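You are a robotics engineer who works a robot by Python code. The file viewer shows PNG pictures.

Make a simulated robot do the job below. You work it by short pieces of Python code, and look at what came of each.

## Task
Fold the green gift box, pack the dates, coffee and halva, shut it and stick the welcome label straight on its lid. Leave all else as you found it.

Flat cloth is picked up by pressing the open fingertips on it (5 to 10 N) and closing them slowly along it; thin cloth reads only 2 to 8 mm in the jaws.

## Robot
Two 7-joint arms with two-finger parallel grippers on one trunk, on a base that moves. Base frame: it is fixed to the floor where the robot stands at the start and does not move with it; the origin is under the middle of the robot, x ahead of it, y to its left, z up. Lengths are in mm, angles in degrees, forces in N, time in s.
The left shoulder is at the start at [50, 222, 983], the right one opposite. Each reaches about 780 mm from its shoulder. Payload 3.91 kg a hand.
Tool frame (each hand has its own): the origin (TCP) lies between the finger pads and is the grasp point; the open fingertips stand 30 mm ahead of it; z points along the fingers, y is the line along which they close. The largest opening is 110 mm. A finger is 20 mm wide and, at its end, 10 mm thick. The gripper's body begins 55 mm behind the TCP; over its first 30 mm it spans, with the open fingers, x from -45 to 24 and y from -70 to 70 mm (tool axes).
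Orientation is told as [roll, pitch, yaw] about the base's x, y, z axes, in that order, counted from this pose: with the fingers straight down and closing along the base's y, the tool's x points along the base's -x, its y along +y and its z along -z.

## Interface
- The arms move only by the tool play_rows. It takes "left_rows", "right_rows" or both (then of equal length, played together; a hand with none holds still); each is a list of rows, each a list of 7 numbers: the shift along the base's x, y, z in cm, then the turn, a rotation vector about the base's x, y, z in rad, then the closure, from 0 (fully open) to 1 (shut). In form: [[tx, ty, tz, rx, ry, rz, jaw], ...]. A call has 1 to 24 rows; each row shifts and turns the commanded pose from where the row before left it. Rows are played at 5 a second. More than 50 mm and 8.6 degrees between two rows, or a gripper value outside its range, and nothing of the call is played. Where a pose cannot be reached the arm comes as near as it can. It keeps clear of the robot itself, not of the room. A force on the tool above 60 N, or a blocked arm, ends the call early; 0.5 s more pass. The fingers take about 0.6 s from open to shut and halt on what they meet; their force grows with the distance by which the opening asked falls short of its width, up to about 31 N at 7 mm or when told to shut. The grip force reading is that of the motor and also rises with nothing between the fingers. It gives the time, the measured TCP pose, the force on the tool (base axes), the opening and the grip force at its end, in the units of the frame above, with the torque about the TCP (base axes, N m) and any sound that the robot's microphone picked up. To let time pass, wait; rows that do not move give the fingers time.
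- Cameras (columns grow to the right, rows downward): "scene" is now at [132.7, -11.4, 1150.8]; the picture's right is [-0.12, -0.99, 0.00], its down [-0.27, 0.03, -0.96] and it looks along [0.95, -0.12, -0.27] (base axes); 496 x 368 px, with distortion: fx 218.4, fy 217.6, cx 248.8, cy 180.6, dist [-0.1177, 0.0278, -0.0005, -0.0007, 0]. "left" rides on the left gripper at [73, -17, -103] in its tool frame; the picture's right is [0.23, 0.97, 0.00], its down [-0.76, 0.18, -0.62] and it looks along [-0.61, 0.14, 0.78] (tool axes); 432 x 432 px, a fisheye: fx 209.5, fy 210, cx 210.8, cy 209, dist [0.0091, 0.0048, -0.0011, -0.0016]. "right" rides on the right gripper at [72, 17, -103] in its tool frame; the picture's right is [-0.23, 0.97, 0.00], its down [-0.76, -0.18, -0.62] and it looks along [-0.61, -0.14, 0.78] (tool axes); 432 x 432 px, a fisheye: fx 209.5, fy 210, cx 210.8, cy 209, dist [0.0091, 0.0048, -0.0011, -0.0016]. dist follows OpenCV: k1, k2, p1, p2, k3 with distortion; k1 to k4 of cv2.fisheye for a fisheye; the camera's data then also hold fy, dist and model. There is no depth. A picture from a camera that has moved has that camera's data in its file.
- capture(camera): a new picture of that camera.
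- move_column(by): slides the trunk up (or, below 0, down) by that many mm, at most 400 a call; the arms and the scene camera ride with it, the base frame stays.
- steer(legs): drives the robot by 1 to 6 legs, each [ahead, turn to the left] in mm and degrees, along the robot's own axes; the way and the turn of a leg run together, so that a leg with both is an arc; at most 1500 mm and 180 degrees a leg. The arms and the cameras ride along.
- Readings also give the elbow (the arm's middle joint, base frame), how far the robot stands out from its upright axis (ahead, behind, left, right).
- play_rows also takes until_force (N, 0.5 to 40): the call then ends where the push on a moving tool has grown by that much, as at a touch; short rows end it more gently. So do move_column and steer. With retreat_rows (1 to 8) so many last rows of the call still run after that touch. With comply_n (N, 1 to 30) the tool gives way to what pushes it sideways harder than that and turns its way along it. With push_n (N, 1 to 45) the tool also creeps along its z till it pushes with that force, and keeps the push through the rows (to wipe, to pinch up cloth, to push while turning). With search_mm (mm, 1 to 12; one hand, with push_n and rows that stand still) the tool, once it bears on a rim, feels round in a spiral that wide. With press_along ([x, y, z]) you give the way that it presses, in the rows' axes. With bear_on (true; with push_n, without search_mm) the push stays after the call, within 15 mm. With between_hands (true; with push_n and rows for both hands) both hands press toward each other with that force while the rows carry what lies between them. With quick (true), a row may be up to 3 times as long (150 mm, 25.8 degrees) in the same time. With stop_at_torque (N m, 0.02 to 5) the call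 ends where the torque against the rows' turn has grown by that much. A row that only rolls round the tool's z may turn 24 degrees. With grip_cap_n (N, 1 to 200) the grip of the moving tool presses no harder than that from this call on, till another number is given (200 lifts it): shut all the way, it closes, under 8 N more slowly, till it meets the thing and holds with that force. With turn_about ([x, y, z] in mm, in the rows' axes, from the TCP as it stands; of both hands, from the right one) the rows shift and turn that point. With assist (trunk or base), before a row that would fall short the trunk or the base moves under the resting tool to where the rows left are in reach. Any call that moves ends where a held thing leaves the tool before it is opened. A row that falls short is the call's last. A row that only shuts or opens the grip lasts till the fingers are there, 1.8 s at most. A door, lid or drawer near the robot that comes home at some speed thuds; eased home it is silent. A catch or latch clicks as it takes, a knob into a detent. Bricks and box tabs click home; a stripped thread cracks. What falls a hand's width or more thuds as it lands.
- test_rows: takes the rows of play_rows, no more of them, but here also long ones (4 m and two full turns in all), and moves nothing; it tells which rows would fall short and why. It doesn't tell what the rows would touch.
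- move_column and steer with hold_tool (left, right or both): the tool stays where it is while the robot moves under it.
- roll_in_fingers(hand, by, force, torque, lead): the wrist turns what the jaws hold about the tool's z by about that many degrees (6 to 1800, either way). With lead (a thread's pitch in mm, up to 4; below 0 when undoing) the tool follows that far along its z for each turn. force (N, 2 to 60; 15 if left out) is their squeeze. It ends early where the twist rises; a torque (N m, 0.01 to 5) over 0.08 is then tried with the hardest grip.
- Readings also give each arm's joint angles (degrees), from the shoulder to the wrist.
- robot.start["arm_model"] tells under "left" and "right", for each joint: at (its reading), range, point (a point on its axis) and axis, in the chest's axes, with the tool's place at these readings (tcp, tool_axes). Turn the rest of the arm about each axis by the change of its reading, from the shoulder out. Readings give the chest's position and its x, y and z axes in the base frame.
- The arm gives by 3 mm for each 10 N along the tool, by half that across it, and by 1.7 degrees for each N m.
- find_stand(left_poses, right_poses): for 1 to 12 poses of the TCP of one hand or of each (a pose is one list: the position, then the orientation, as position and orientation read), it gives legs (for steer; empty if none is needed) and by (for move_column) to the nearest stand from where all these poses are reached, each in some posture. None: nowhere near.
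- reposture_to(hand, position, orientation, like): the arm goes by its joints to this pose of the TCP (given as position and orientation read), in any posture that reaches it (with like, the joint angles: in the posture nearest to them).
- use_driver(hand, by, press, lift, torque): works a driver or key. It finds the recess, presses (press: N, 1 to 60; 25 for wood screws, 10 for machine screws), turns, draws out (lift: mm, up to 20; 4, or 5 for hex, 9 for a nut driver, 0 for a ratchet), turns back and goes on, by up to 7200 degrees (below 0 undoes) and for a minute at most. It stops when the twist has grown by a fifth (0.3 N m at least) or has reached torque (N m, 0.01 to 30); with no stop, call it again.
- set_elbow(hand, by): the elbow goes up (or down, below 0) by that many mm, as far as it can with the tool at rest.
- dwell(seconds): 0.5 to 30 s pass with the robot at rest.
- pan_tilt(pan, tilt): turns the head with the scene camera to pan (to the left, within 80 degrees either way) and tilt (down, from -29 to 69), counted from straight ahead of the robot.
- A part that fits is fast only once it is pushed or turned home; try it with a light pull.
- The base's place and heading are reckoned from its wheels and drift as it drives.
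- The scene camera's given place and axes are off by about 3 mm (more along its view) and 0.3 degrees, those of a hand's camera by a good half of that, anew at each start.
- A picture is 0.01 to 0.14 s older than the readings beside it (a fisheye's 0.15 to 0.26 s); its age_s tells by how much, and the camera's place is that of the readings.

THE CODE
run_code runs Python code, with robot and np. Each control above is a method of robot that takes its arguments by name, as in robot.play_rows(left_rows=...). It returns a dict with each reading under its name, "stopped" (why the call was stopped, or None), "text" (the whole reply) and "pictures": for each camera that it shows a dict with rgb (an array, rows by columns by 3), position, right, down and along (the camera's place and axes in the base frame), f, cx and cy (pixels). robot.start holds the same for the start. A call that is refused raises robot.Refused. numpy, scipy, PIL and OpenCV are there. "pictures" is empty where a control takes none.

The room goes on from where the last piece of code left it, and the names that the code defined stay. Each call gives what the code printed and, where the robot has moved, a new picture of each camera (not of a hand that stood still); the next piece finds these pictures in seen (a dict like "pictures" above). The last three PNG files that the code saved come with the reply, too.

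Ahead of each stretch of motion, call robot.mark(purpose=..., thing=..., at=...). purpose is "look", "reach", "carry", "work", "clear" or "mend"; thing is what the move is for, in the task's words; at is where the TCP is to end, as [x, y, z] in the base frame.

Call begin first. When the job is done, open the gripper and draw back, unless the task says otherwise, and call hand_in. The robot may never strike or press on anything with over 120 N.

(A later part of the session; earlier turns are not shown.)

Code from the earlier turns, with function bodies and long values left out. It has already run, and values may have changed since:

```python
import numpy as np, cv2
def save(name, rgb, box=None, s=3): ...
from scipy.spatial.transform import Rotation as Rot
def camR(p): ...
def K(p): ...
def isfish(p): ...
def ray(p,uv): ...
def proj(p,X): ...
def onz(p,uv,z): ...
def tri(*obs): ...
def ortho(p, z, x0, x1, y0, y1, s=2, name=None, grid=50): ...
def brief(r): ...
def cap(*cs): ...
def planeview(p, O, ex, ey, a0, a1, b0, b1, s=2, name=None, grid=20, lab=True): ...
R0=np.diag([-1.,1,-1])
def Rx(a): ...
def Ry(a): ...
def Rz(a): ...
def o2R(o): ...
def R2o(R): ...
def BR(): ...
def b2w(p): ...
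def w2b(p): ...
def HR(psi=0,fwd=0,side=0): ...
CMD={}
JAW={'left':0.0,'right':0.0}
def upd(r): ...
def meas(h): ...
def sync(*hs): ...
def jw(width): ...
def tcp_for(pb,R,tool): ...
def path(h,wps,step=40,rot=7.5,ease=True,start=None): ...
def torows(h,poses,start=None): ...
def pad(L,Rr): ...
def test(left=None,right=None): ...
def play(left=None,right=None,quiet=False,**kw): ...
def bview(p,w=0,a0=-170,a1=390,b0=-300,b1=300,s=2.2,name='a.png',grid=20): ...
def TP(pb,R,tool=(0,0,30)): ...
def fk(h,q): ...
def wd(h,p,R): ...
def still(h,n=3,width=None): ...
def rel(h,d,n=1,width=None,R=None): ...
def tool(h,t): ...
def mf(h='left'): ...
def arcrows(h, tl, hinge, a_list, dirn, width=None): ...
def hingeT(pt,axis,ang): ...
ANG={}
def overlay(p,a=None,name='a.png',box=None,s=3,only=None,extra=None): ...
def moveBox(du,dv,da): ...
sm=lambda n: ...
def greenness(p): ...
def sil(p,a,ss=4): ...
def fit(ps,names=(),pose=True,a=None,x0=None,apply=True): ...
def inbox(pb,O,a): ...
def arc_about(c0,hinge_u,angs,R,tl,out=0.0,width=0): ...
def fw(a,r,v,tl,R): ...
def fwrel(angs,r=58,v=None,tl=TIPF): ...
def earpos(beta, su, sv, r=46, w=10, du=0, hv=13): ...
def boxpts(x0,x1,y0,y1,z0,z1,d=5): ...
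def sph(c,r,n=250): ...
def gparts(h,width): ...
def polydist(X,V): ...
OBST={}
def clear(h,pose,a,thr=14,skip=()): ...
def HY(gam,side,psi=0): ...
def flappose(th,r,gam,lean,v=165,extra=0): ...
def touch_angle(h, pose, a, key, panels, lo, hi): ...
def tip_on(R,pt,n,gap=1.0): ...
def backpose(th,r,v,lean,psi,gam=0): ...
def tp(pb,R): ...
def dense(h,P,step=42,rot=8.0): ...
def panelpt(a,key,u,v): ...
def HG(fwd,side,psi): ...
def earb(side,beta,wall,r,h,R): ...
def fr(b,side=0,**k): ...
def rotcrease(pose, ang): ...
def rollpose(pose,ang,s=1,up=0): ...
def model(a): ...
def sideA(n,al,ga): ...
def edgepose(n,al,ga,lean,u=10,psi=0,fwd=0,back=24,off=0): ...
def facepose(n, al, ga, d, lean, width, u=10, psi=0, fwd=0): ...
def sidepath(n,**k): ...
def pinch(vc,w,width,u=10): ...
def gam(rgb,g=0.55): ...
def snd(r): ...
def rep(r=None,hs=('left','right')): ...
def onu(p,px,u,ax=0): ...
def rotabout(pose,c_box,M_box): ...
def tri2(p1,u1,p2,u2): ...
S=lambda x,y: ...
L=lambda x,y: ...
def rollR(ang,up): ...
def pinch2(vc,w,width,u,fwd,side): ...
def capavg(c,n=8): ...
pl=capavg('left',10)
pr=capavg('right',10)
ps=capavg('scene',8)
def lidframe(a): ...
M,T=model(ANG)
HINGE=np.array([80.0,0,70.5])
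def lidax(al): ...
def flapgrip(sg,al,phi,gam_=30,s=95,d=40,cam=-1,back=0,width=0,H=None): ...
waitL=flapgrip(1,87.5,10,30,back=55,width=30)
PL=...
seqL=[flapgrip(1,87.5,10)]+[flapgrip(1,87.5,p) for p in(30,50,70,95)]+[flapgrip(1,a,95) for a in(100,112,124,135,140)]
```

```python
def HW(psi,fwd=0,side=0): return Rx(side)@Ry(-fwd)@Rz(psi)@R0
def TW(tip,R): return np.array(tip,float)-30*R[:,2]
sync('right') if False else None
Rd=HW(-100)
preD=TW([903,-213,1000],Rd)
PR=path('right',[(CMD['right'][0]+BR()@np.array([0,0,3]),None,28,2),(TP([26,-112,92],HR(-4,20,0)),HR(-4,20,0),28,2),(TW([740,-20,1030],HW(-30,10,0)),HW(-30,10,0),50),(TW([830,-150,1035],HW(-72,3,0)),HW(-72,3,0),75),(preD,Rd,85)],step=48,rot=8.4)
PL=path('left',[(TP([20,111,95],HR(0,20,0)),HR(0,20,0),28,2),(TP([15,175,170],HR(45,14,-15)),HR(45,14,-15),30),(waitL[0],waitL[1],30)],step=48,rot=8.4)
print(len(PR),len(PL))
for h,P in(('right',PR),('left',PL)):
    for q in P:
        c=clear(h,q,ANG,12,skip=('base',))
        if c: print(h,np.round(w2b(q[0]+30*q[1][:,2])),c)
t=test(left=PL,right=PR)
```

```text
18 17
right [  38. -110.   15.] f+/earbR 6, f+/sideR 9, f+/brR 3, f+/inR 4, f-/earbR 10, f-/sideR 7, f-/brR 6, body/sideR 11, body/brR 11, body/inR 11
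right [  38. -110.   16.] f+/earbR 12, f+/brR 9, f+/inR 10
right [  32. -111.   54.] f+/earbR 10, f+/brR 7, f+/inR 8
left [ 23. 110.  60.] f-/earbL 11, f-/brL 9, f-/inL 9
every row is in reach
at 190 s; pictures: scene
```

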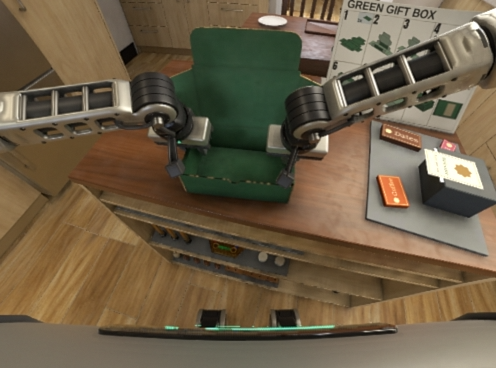

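```python
robot.mark(purpose="reach",thing="dates",at=[float(x) for x in preD])
PR2=[(CMD['right'][0],CMD['right'][1],jw(28))]+PR[1:]
PL2=[(CMD['left'][0],CMD['left'][1],JAW['left'])]+PL
r=play(left=PL2+[PL2[-1]],right=PR2+[PR2[-1]])
print(CMD['right'][0]-meas('right')[0],CMD['left'][0]-meas('left')[0])
sync()
D1={c:capavg(c,6) for c in('scene','left','right')}
save('r.png',D1['right']['rgb'],None,2.5)
overlay(dict(D1['scene'],rgb=gam(D1['scene']['rgb'])),None,'s.png',(100,10,400,220),4)
overlay(dict(D1['left'],rgb=gam(D1['left']['rgb'])),None,'l.png',None,2.5)
```

```text
t 194.0 stopped:  
  left: tipmid [ 75.2 169.  214.4] ori [  3.   29.4 101.7] F [-0.1  0.5  0.2] T [-0.04 -0.04  0.  ] w 28.8 g 0.0 q [92, 42, -73, 72, -68, 93, -51]
  right: tipmid [ 170.8 -429.9  116.3] ori [   0.     0.5 -105.8] F [1.4 0.2 0.4] T [-0.01 -0.02  0.02] w 85.1 g 0.1 q [110, 48, -122, 57, -69, 83, -63]
[-0.8  2.1  0.7] [-0.61504525 -0.50511725 -0.92343185]
at 194 s; pictures: scene, right, left, r.png, s.png, l.png
```

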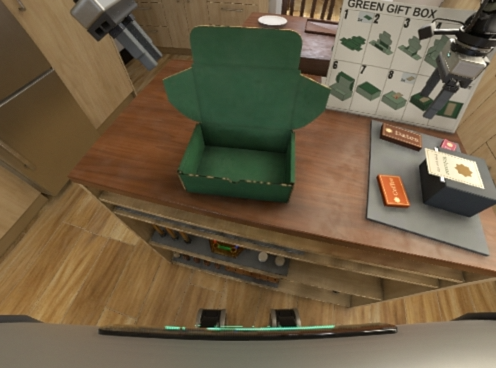

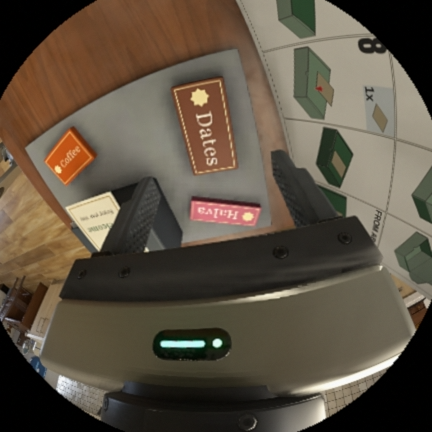

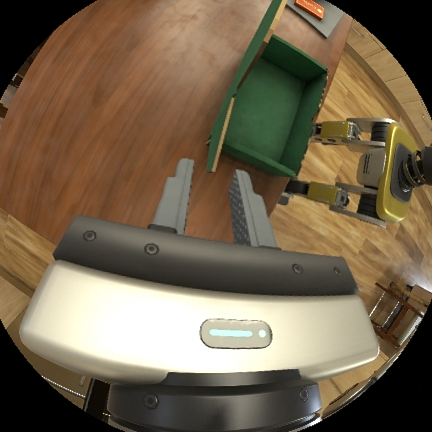

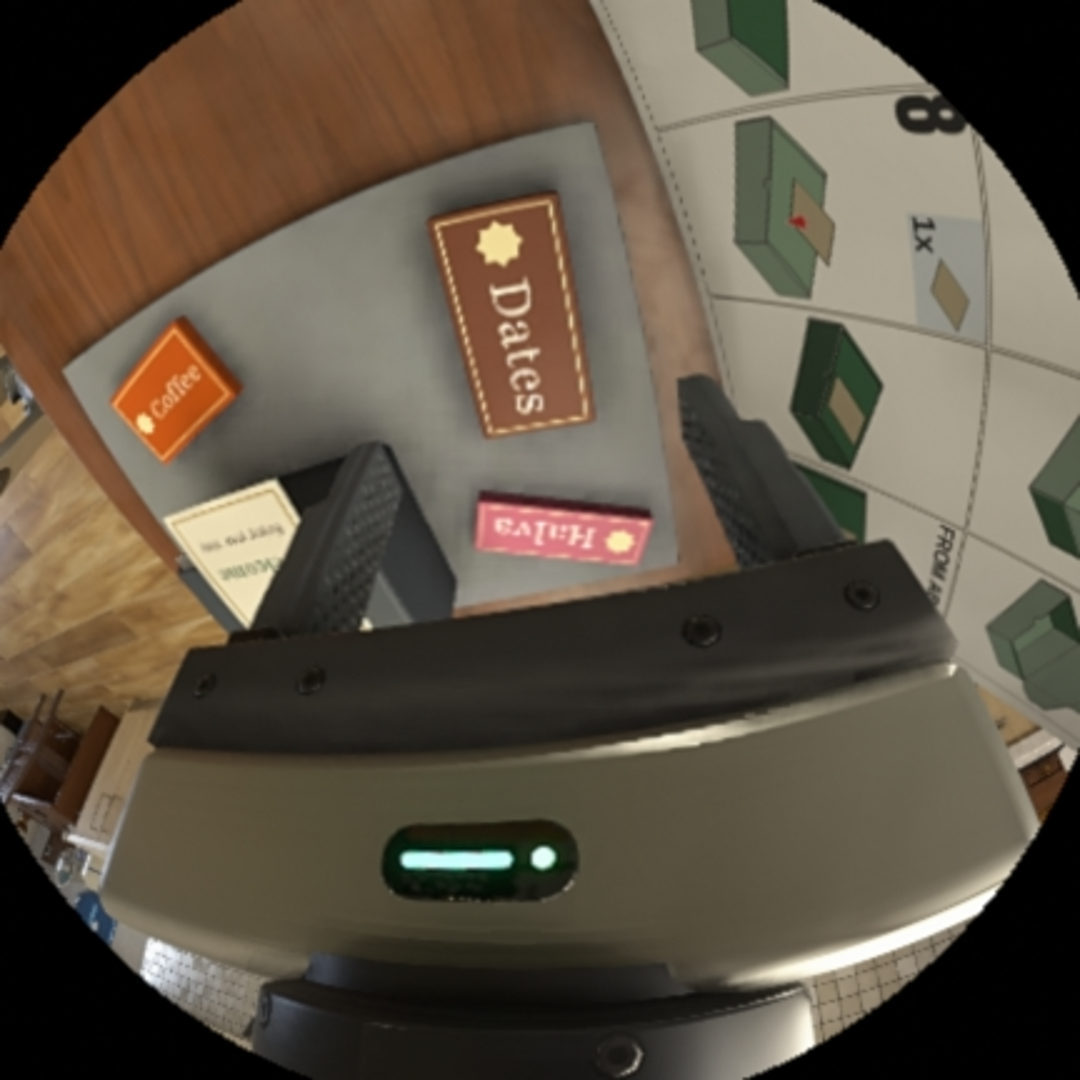

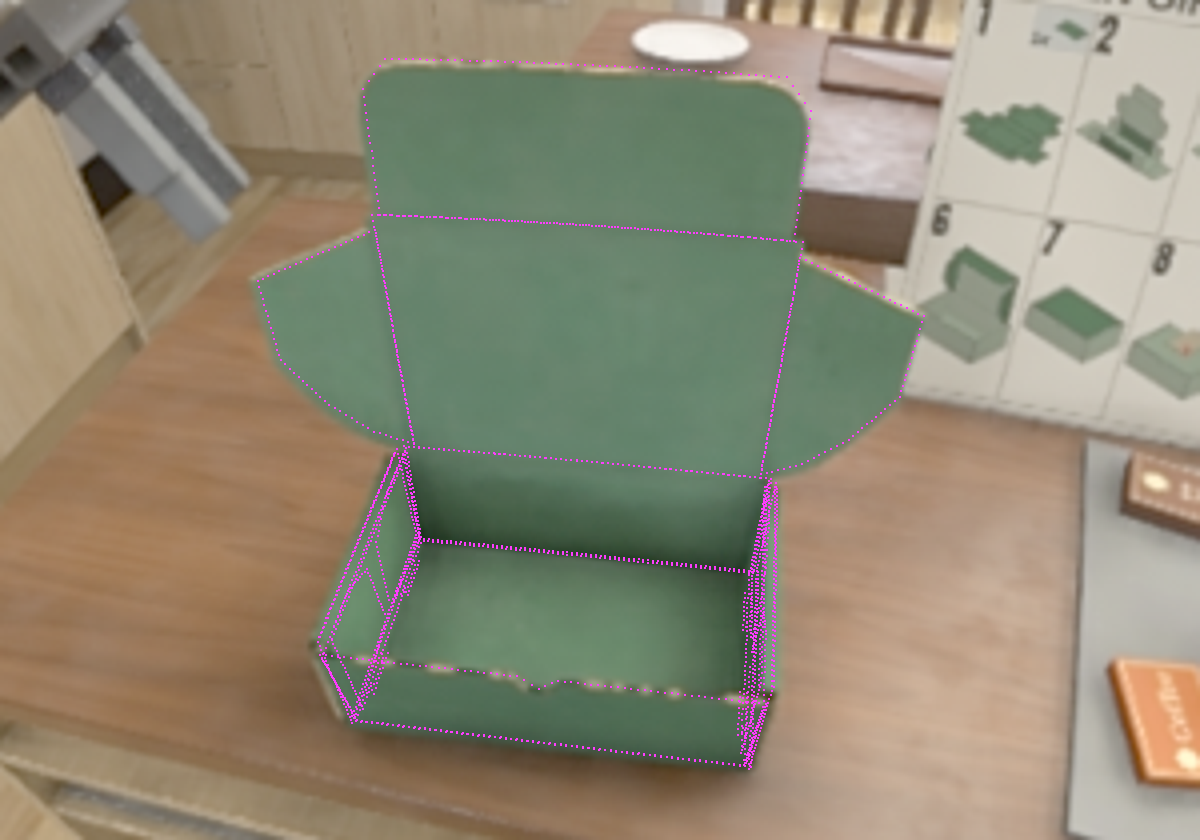

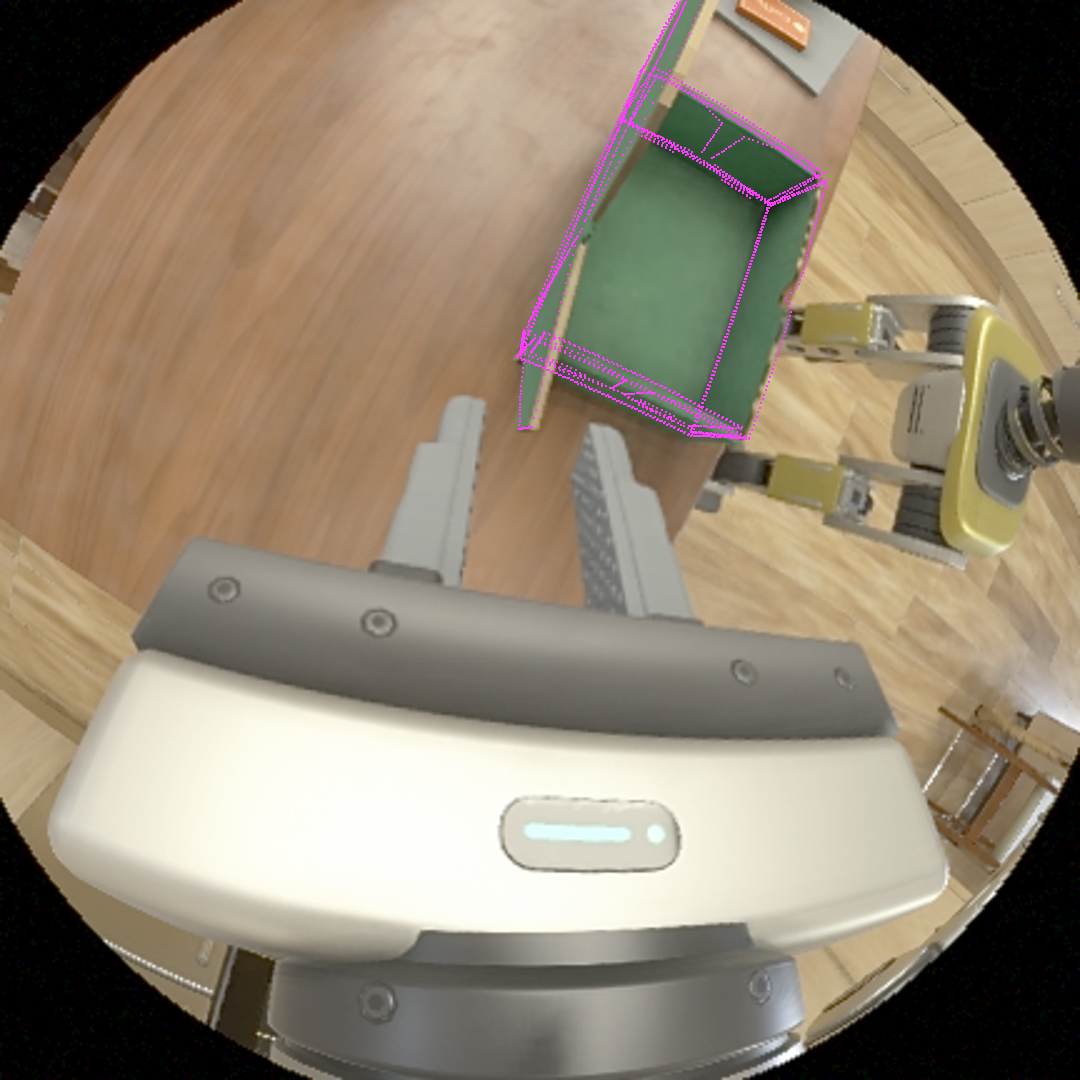

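```python
ps=capavg('scene',10); pr=capavg('right',10); D1['scene']=ps; D1['right']=pr
save('s.png',ps['rgb'],(360,110,480,240),8)
save('r.png',pr['rgb'],(15,35,285,255),4.5)
```

```text
at 194 s; pictures: s.png, r.png
```

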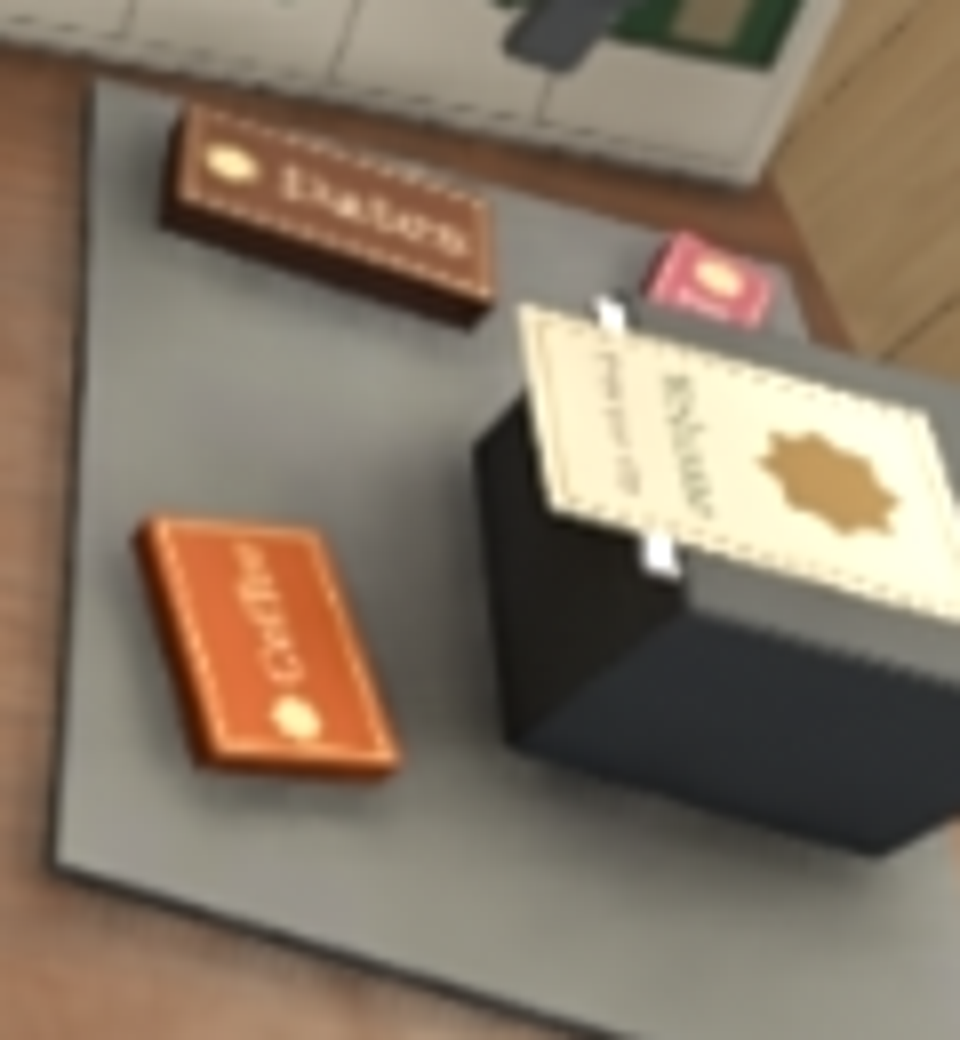

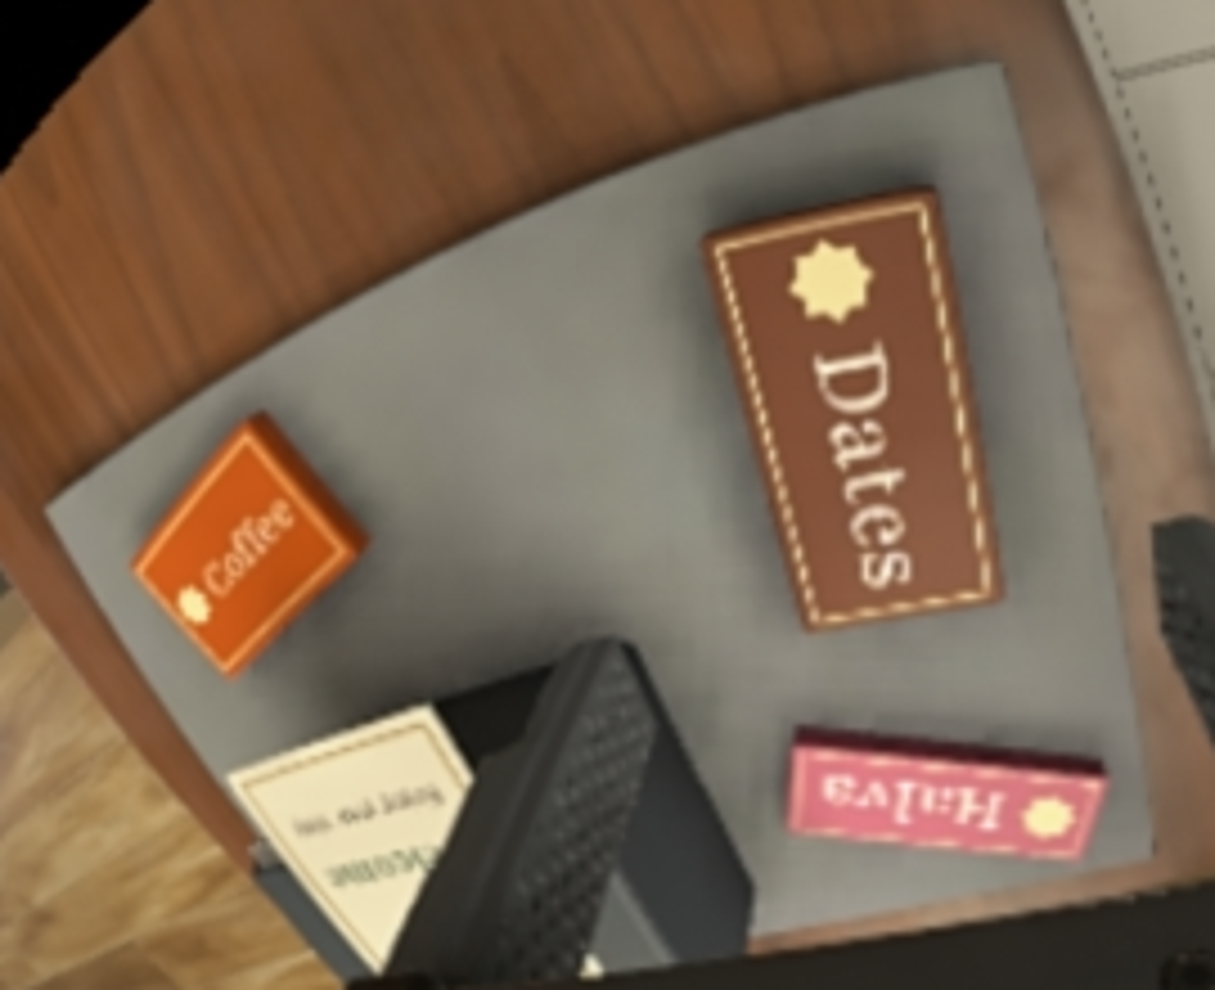

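```python
def tri3(p1,u1,p2,u2):
    o1,o2=np.array(p1['position']),np.array(p2['position']); d1,d2=ray(p1,u1)[0],ray(p2,u2)[0]
    t=np.linalg.lstsq(np.c_[d1,-d2],o2-o1,rcond=None)[0]; a_,b_=o1+t[0]*d1,o2+t[1]*d2
    return b_,np.linalg.norm(a_-b_)
def onzz(p,uv,z):
    o=np.array(p['position']); d=ray(p,uv)[0]; return o+d*(z-o[2])/d[2]
S=lambda x,y:(360+(x+.5)/8-.5,110+(y+.5)/8-.5); Rr=lambda x,y:(15+(x+.5)/4.5-.5,35+(y+.5)/4.5-.5)
pts={'dates nl':((175,198),(700,240)),'dates fl':((188,103),(935,188)),'dates fr':((495,200),(1003,597)),'dates nr':((497,305),(805,635)),'dates star':((231,163),(830,281)),
'cof nl':((212,762),(131,567)),'cof fl':((150,513),(250,420)),'cof fr':((325,522),(357,552)),'cof nr':((405,768),(230,680)),'cof star':((296,718),(194,604)),
'hal fl':((678,232),(1106,778)),'hal fr':((778,280),(1083,862)),'hal star':((717,276),(1050,817)),
'tray fl':((95,80),(1002,62)),'tray nl':((55,860),(45,512)),'tray fr':((785,268),(1152,855)),
'lab far':((518,303),(430,703)),'lab near':((550,510),(226,773))}
Q={}
for k,(a_,b_) in pts.items():
    q,e=tri3(ps,S(*a_),pr,Rr(*b_)); Q[k]=q; print(k,np.round(q,1),round(e,1))
for k,b_ in{'hal nl top':(795,742),'hal nr top':(787,833),'hal fl top':(1106,778),'hal fr top':(1083,862)}.items(): print(k,[np.round(onzz(pr,Rr(*b_),z),1).tolist() for z in(898,904)])
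for k,b_ in{'hal nl bot':(798,727),'hal fl bot':(1102,763),'cof fl bot':(263,410),'cof fr bot':(371,543)}.items(): print(k,[np.round(onzz(pr,Rr(*b_),z),1).tolist() for z in(884,887)])
```

```text
dates nl [ 884.5 -147.4  902.1] 0.4
dates fl [ 939.2 -158.4  902.3] 0.7
dates fr [ 916.5 -265.1  902.8] 1.2
dates nr [ 861.8 -255.   902.7] 0.8
dates star [ 908.1 -169.6  903.1] 0.1
cof nl [ 661.9 -132.9  896.2] 0.3
cof fl [ 744.1 -122.5  898.4] 0.8
cof fr [ 752.1 -174.4  900.4] 2.2
cof nr [ 670.8 -186.5  898.1] 1.1
cof star [ 680.  -157.4  898.7] 0.5
hal fl [ 926.5 -340.5  898.1] 0.6
hal fr [ 910.  -372.1  899. ] 1.2
hal star [ 905.1 -348.   899.2] 1.1
tray fl [ 967.1 -134.8  885.1] 0.9
tray nl [627.8 -93.3 886.6] 1.2
tray fr [ 933.4 -391.   886.7] 0.5
lab far [ 791.7 -206.3  962.1] 0.0
lab near [ 715.  -196.7  960.9] 0.4
hal nl top [[841.3, -289.7, 898.0], [843.6, -286.1, 904.0]]
hal nr top [[822.5, -321.8, 898.0], [825.3, -317.3, 904.0]]
hal fl top [[926.5, -340.6, 898.0], [926.6, -335.6, 904.0]]
hal fr top [[909.9, -373.0, 898.0], [910.5, -367.3, 904.0]]
hal nl bot [[839.4, -293.3, 884.0], [840.5, -291.6, 887.0]]
hal fl bot [[926.5, -345.4, 884.0], [926.5, -343.0, 887.0]]
cof fl bot [[738.9, -121.2, 884.0], [741.3, -121.5, 887.0]]
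cof fr bot [[746.0, -176.4, 884.0], [748.2, -176.0, 887.0]]
at 194 s; pictures: none, as the robot has not moved
```

```python
Rd=HW(-102); gD=TW([900.5,-206.5,889],Rd)
robot.mark(purpose="reach",thing="dates",at=[float(x) for x in gD])
P=path('right',[(gD+np.array([0,0,30]),Rd,74,2),(gD+np.array([0,0,8]),Rd,74,1),(gD,Rd,74,1),(gD,Rd,74,1),(gD,Rd,51.5,1)],step=48)
r=play(right=P+[P[-1]])
print(meas('right')[0]-CMD['right'][0])
```

```text
t 195.9 stopped:  {'left_mean force': [-0.18, 0.07, -0.04], 'right_mean force': [0.36, -0.13, 1.7]}
  left: tipmid [ 75.4 168.2 213.1] ori [  2.9  29.4 101.5] F [-0.1 -0.2 -0.2] T [-0.03  0.04 -0.01] w 28.8 g 0.1 q [92, 42, -73, 73, -68, 93, -52]
  right: tipmid [ 169.  -421.5    6. ] ori [ 0.000e+00 -1.000e-01 -1.076e+02] F [ 1.9 -0.4  1.9] T [0.   0.03 0.01] w 55.5 g 18.0 q [98, 46, -124, 57, -69, 70, -60]
[ 0.7 -0.1  0. ]
at 196 s; pictures: scene, right
```

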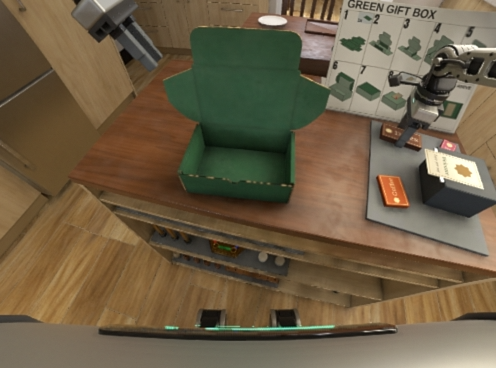

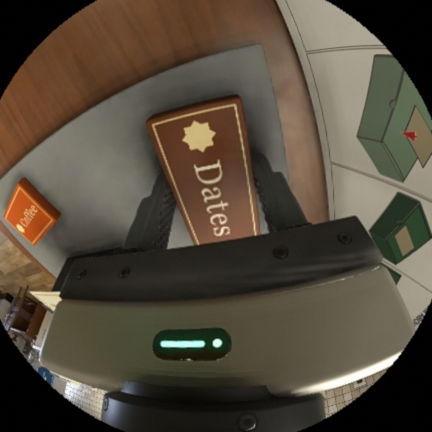

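```python
def smoothpath(h,wps,n,width=None):
    # spline through the way points (pos,R), eased, n rows
    from scipy.interpolate import PchipInterpolator
    from scipy.spatial.transform import RotationSpline
    P=[CMD[h][0]]+[np.array(w[0],float) for w in wps]; Rs=[CMD[h][1]]+[w[1] for w in wps]
    J=[JAW[h]]
    for w in wps: J.append(jw(w[2]) if len(w)>2 and w[2] is not None else J[-1])
    c=[0]
    for i in range(1,len(P)): c.append(c[-1]+max(np.linalg.norm(P[i]-P[i-1])/48,np.degrees(Rot.from_matrix(Rs[i]@Rs[i-1].T).magnitude())/8.2,1e-3))
    c=np.array(c); f=PchipInterpolator(c,np.array(P)); 
    from scipy.spatial.transform import Slerp
    g=Slerp(c,Rot.from_matrix(np.array(Rs)))
    n=max(n,int(np.ceil(c[-1])))
    while True:
        t=np.linspace(0,1,n+1); e=0.18; 
        sp=np.minimum(1,np.minimum(0.45+0.55*t/e,0.35+0.65*(1-t)/e)); s=np.r_[0,np.cumsum((sp[1:]+sp[:-1])/2)]; s=np.clip(s/s[-1]*c[-1],0,c[-1])
        X=f(s); Rq=g(s); 
        if np.linalg.norm(np.diff(X,axis=0),axis=1).max()<49 and np.degrees((Rq[1:]*Rq[:-1].inv()).magnitude()).max()<8.5: break
        n+=1
    return [(X[i],Rq[i].as_matrix(),float(np.interp(s[i],c,J))) for i in range(1,n+1)]
Rb=HR(0)
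overD=TP([5,58,92],Rb)
robot.mark(purpose="carry",thing="dates",at=[float(x) for x in TP([5,59,3],Rb)])
P=smoothpath('right',[(TW([895,-200,960],HW(-100)),HW(-100)),(TW([815,-120,1005],HW(-75)),HW(-75)),(TW([715,0,1005],HW(-38)),HW(-38)),(TW([693,150,1000],HW(-8)),HW(-8)),(overD,Rb)],10)
print(len(P))
for q in P:
    c=clear('right',q,ANG,20,skip=('dates',))
    if c: print(np.round(w2b(q[0]+30*q[1][:,2])),c)
t=test(right=P)
```

```text
17
every row is in reach
at 196 s; pictures: scene
```

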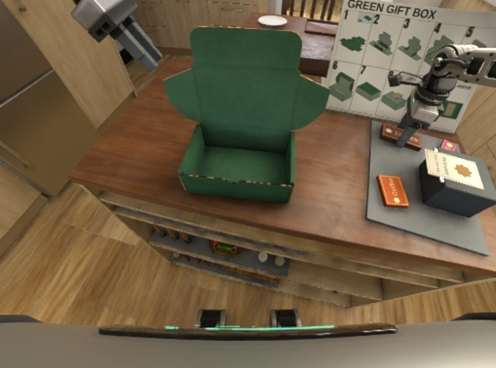

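```python
r=play(right=P+[P[-1]])
pr=capavg('right',6)
def rect(c,L,W,w): return [[c[0]+a*L/2,c[1]+b*W/2,w] for a,b in((-1,-1),(1,-1),(1,1),(-1,1))]
tb=w2b(tool('right',(0,0,30))); print(tb)
overlay(dict(pr,rgb=gam(pr['rgb'])),None,'r.png',(60,0,400,260),3.5,extra=[rect(tb,109.5,55.7,tb[2]+13.5)])
```

```text
t 199.9 stopped:  
  left: tipmid [ 75.4 168.1 213.3] ori [  2.9  29.4 101.5] F [ 0.4  1.5 -1.1] T [0.02 0.01 0.02] w 28.8 g 0.1 q [92, 42, -73, 73, -68, 93, -52]
  right: tipmid [ 4.1 59.8 92. ] ori [0.  0.1 0.3] F [ 1.1 -0.7 -0.7] T [-0.03 -0.01 -0.01] w 55.5 g 18.6 q [104, -3, -106, 74, -72, 78, -100]
[-696.57097865  -65.7650478  -790.99995431]
at 200 s; pictures: scene, right, r.png
```

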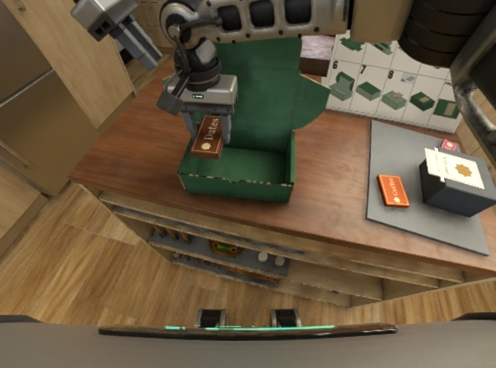

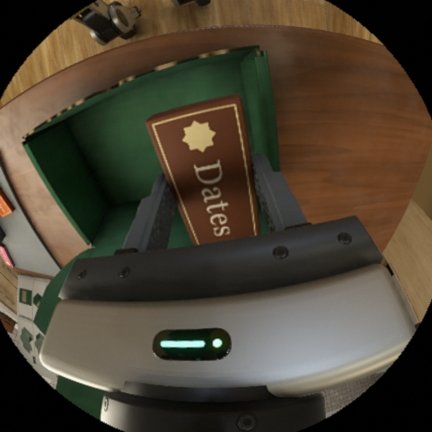

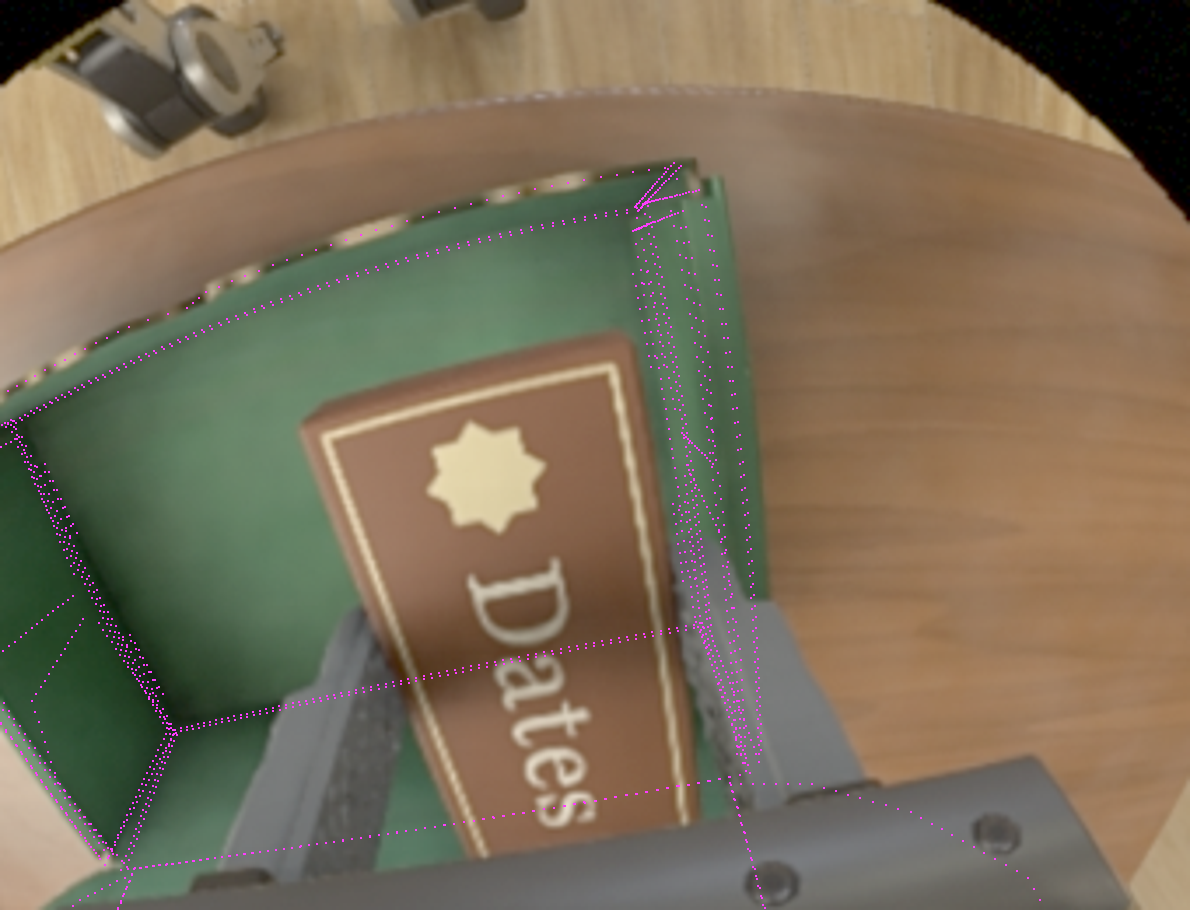

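```python
pD=TP([6,58,2.8],Rb)
P=path('right',[(pD+np.array([0,0,25]),Rb,None,2),(pD+np.array([0,0,7]),Rb,None,1),(pD,Rb,None,2)],step=48)
r=play(right=P+[P[-1]]*2)
```

```text
t 201.3 stopped:  {'left_mean force': [0.08, -0.03, -0.01], 'right_mean force': [0.04, -0.15, -1.22]}
  left: tipmid [ 75.4 168.  213.2] ori [  2.9  29.4 101.5] F [ 0.  -0.7  0.2] T [0.05 0.01 0.01] w 28.8 g 0.1 q [92, 42, -73, 73, -68, 93, -51]
  right: tipmid [ 5.4 59.   1.9] ori [ 0.  -0.1  0.3] F [-0.1 -0.6 -1. ] T [ 0.03 -0.01 -0.02] w 55.5 g 18.5 q [95, -5, -114, 72, -77, 69, -100]
at 201 s; pictures: scene, right
```

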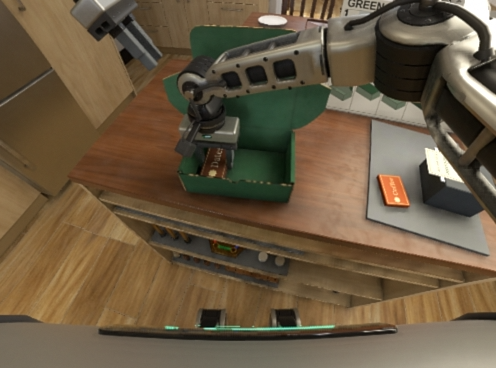

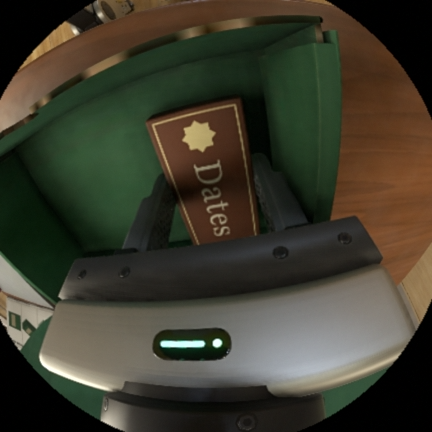

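```python
OBST.pop('dates',None)
p0=CMD['right'][0]+np.array([0,0,-2.0])
P=path('right',[(p0,Rb,None,1),(p0,Rb,None,1),(p0,Rb,61.5,1)])
r=play(right=P)
Rc=HW(7.8)@Ry(0) ; Rc=Rz(7.8)@Ry(-6)@R0
ec=np.array([np.cos(np.radians(7.8)),np.sin(np.radians(7.8)),0])
gC=TW(np.array([707.2,-154.1,890.3])-12*ec,Rc)
preC=gC+np.array([0,0,88])-ec*6
robot.mark(purpose="reach",thing="coffee",at=[float(x) for x in gC])
P=smoothpath('right',[(TP([6,57,40],Rb),Rb,61.5),(TP([3,48,92],Rb),Rb,63),(TP([-5,-100,112],HR(1,3)),HR(1,3),66),(preC,Rc,66)],8)
print(len(P))
for q in P+[(gC,Rc,jw(64))]:
    c=clear('right',q,ANG,14,skip=('coffee','base'))
    if c: print(np.round(w2b(q[0]+30*q[1][:,2])),c)
print({k:np.round(v).tolist() for k,v in OBST.items()})
r=play(right=P+[P[-1]])
pr=capavg('right',6); C1=pr
save('r.png',pr['rgb'],None,2.5)
```

```text
t 202.2 stopped:  {'left_mean force': [0.15, -0.08, -0.33], 'right_mean force': [-0.15, 0.05, -0.05]}
  left: tipmid [ 75.3 168.2 213.2] ori [  2.9  29.4 101.5] F [ 0.1  0.9 -0.2] T [0.02 0.01 0.  ] w 28.8 g 0.1 q [92, 42, -73, 73, -68, 93, -51]
  right: tipmid [ 6.5 58.9  1. ] ori [ 0.  -0.1  0.3] F [ 0.1 -1.  -0.3] T [-0.01  0.05 -0.03] w 61.5 g 0.0 q [95, -5, -114, 72, -77, 69, -100]
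14
[ 6. 58. 23.] f+/earfL 7, f+/earbL 5, f+/sideL 8, f+/brL 2, f+/inL 3
[ 6. 56. 56.] f+/earfL 12, f+/earbL 11, f+/sideL 14, f+/brL 8, f+/inL 9
[ -31. -350.    7.] f-/label 5, body/label 11, body/holdtop 12, body/holdside 12
{'label': [[712.0, -195.0, 965.0], [788.0, -204.0, 965.0], [776.0, -319.0, 965.0], [700.0, -309.0, 965.0]], 'holdtop': [[686.0, -222.0, 964.0], [800.0, -236.0, 964.0], [790.0, -343.0, 964.0], [678.0, -330.0, 964.0]], 'holdside': [[686.0, -222.0, 964.0], [800.0, -236.0, 964.0], [800.0, -236.0, 885.0], [686.0, -222.0, 885.0]], 'card': [[988.0, 25.0, 881.0], [988.0, -398.0, 881.0], [1135.0, -398.0, 1146.0], [1135.0, 25.0, 1146.0]], 'coffee': [[668.0, -138.0, 900.0], [752.0, -125.0, 900.0], [760.0, -180.0, 900.0], [676.0, -193.0, 900.0]]}
t 205.8 stopped:  
  left: tipmid [ 75.3 168.2 213.2] ori [  2.9  29.4 101.5] F [ 0.4 -0.2  0.9] T [ 0.02  0.01 -0.01] w 28.8 g 0.0 q [92, 42, -73, 72, -68, 93, -51]
  right: tipmid [ -37.3 -348.7   95. ] ori [-0.1 -6.3  2.2] F [0.2 0.5 0.2] T [-0.02  0.01 -0.01] w 66.7 g 0.1 q [122, 81, -120, 129, -91, 84, -128]
at 206 s; pictures: scene, right, r.png
```

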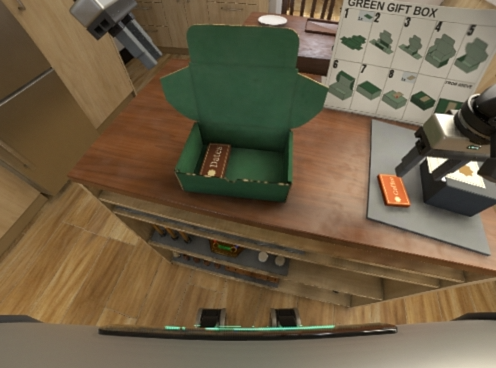

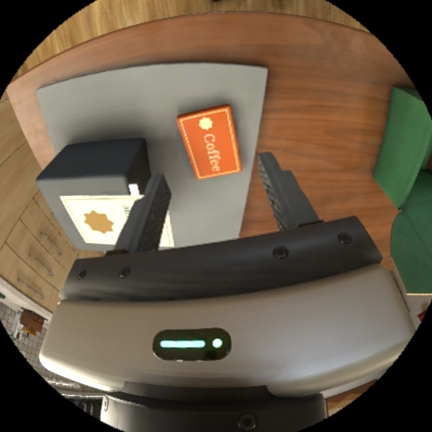

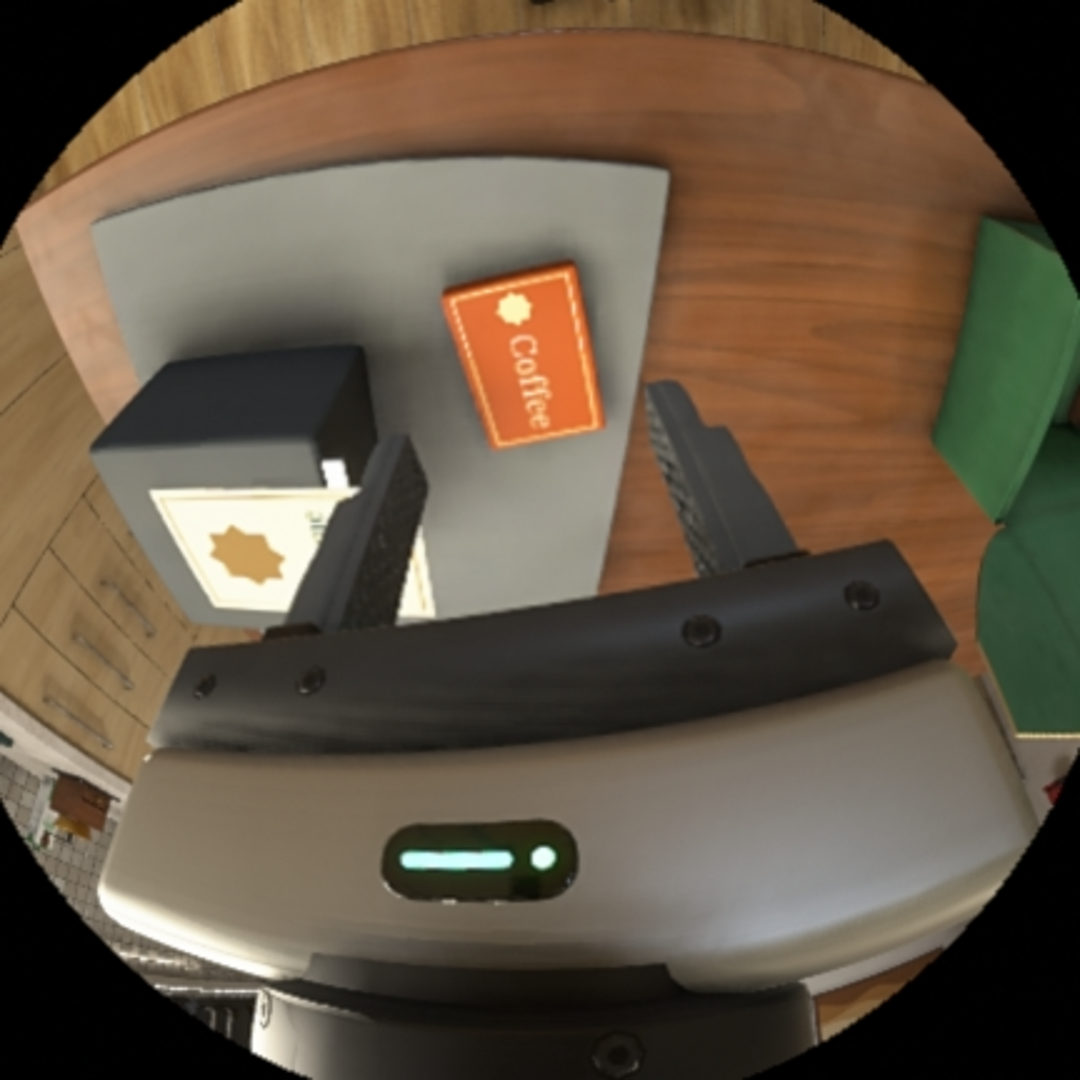

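```python
ps=capavg('scene',8); pl=capavg('left',8)
b=fit([D1['scene']],['back','lid'],pose=True,apply=False)
b=fit([ps],['back','lid'],pose=True,apply=False)
b=fit([D1['left']],['lid'],pose=True,apply=False)
b=fit([pl],['lid'],pose=True,apply=False)
C=lambda x,y:((x+.5)/2.5-.5,(y+.5)/2.5-.5)
for k,(a_,b_) in {'cof nl':((575,265),(131,567)),'cof fl':((605,428),(250,420)),'cof fr':((495,450),(357,552)),'cof nr':((443,295),(230,680)),'cof star':((514,309),(194,604))}.items():
    q,e=tri3(D1['right'],Rr(*b_),C1,C(*a_)); print(k,np.round(q,1),round(e,1),np.round(onzz(C1,C(*a_),898.5),1))
print('label edge',[np.round(onzz(C1,C(*x),962),1).tolist() for x in((150,489),(358,487),(434,615),(215,606))])
overlay(dict(ps,rgb=gam(ps['rgb'])),None,'s.png',(150,10,350,210),5)
save('l.png',gam(pl['rgb']),(195,0,345,190),5)
```

```text
fit [-3.71  0.16  0.2 ] {'back': np.float64(84.1), 'lid': np.float64(3.9)} BOX [686.7 195.4 883. ] 6.0
fit [-4.1   5.55  0.06] {'back': np.float64(83.2), 'lid': np.float64(5.0)} BOX [685.8 200.7 883. ] 5.86
fit [0.41 2.97 0.  ] {'lid': np.float64(4.5)} BOX [690.5 198.6 883. ] 5.8
fit [-0.98  7.25 -0.1 ] {'lid': np.float64(4.5)} BOX [688.7 202.7 883. ] 5.7
cof nl [ 663.1 -132.3  897.3] 0.7 [ 662.7 -132.4  898.5]
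cof fl [ 743.  -121.3  897.2] 1.1 [ 742.1 -121.5  898.5]
cof fr [ 750.2 -174.4  897.9] 0.3 [ 749.7 -174.3  898.5]
cof nr [ 670.2 -185.5  897.3] 1.1 [ 669.8 -185.3  898.5]
cof star [ 679.5 -157.8  898.2] 0.4 [ 679.4 -157.8  898.5]
label edge [[701.1, -310.4, 962.0], [713.0, -217.6, 962.0], [791.8, -206.9, 962.0], [778.6, -321.3, 962.0]]
at 206 s; pictures: s.png, l.png
```

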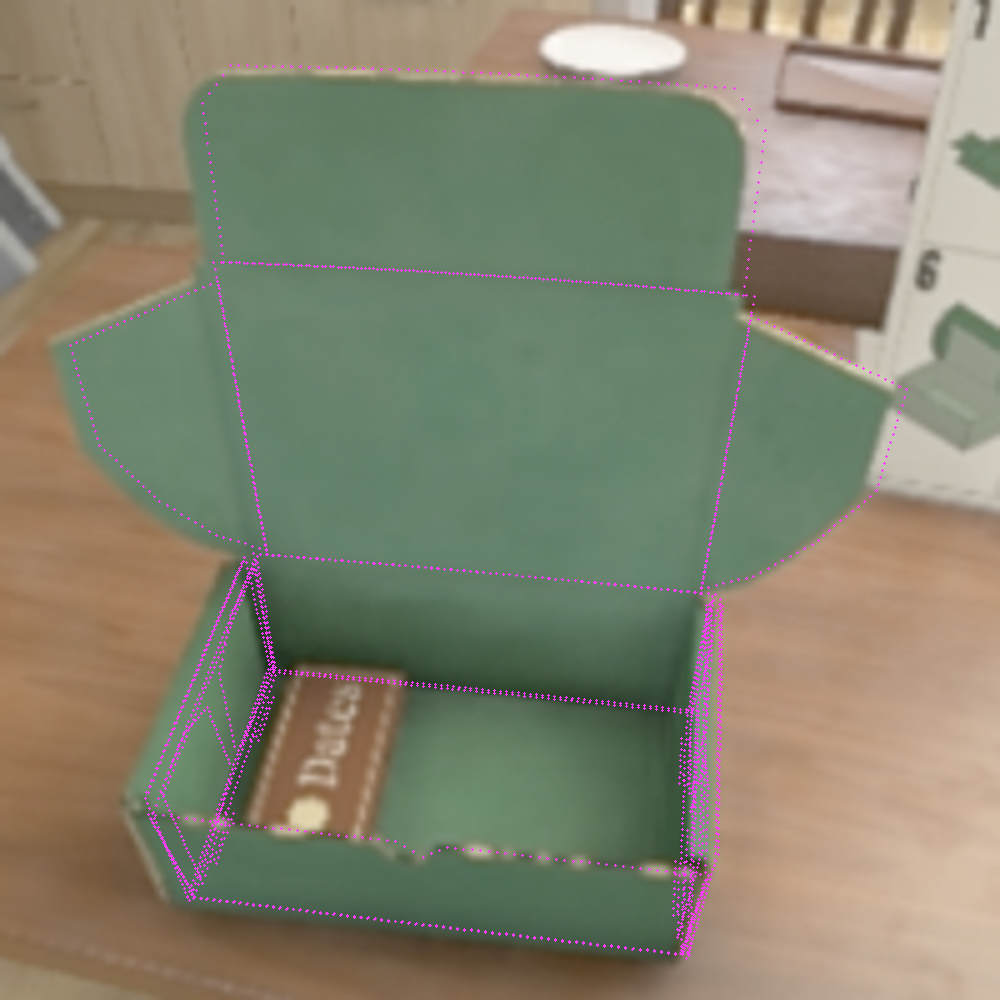

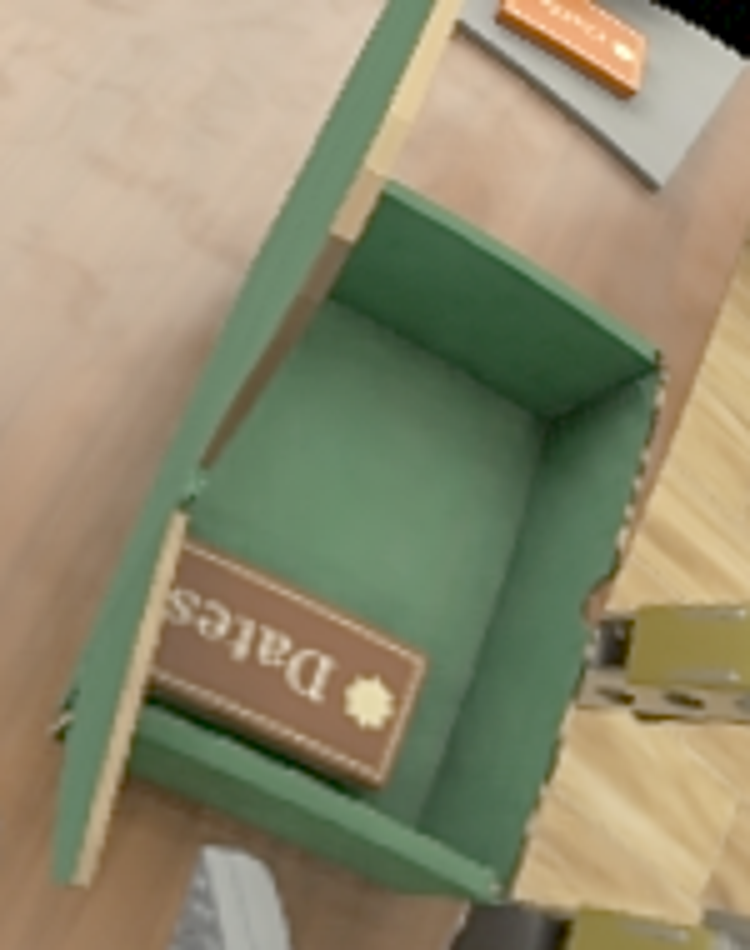

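```python
moveBox(-1,5.5,0)
gC=TW(np.array([706.6,-153.4,890.0])-13*ec,Rc)
P=path('right',[(gC+np.array([0,0,30])-2*ec,Rc,66,2),(gC+np.array([0,0,8]),Rc,66,1),(gC,Rc,66,1),(gC,Rc,66,1),(gC,Rc,49.5,1)],step=48)
r=play(right=P+[P[-1]])
print(meas('right')[0]-CMD['right'][0])
```

```text
t 207.7 stopped:  {'left_mean force': [-0.49, -0.1, 0.05], 'right_mean force': [0.16, 0.23, 2.08]}
  left: tipmid [ 76.2 162.8 213.1] ori [  2.9  29.4 101.5] F [-0.7  0.1 -0.5] T [-0.01  0.02  0.01] w 28.8 g 0.1 q [92, 42, -73, 72, -68, 93, -51]
  right: tipmid [ -31.5 -353.9    6.9] ori [-0.1 -6.   2.1] F [0.7 0.  1.4] T [-0.   -0.03  0.  ] w 54.0 g 18.1 q [108, 78, -126, 126, -103, 70, -125]
[-0.4134376   0.88988665 -0.13565686]
at 208 s; pictures: scene, right
```

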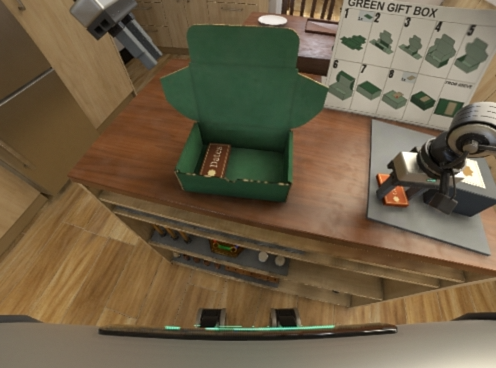

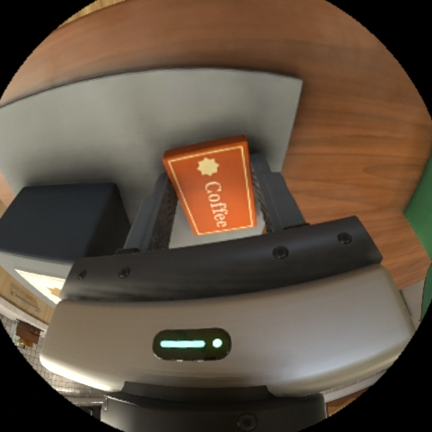

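```python
OBST.pop('coffee',None)
Rb6=HR(0,6)
robot.mark(purpose="carry",thing="coffee",at=[float(x) for x in TP([-6,-60,1],Rb6)])
P=smoothpath('right',[(gC+np.array([-2,4,35]),Rc),(gC+np.array([-4,50,92]),Rc),(TP([-8,-150,105],Rb6),Rb6),(TP([-7,-60,92],Rb6),Rb6)],8)
print(len(P))
for q in P:
    c=clear('right',q,ANG,14,skip=('base',))
    if c: print(np.round(w2b(q[0]+30*q[1][:,2])),c)
r=play(right=P+[P[-1]])
pr=capavg('right',6)
tb=tool('right',(0,0,30))
overlay(dict(pr,rgb=gam(pr['rgb'])),None,'r.png',(60,0,400,260),3.5,extra=[rect(tb+np.array([13,0,0]),80.6,54,tb[2]+7.5),rect([6.5,58.9],109.5,55.7,13.5)])
b=fit([pr],['front'],pose=True,apply=False)
```

```text
9
[ -33. -352.   35.] f-/label 11
t 210.2 stopped:  
  left: tipmid [ 76.3 162.6 213.3] ori [  2.9  29.4 101.5] F [0.  0.4 0.6] T [ 0.03 -0.02  0.01] w 28.8 g 0.1 q [92, 42, -73, 73, -68, 93, -51]
  right: tipmid [ -7.5 -58.8  91.7] ori [-0.2 -6.2  0.1] F [-0.  -0.3 -0.4] T [-0.   -0.01  0.03] w 53.6 g 17.2 q [106, 20, -106, 104, -84, 77, -90]
fit [-2.95  1.09  0.94] {'front': np.float64(89.8)} BOX [685.8 201.8 883. ] 6.74
at 210 s; pictures: scene, right, r.png
```

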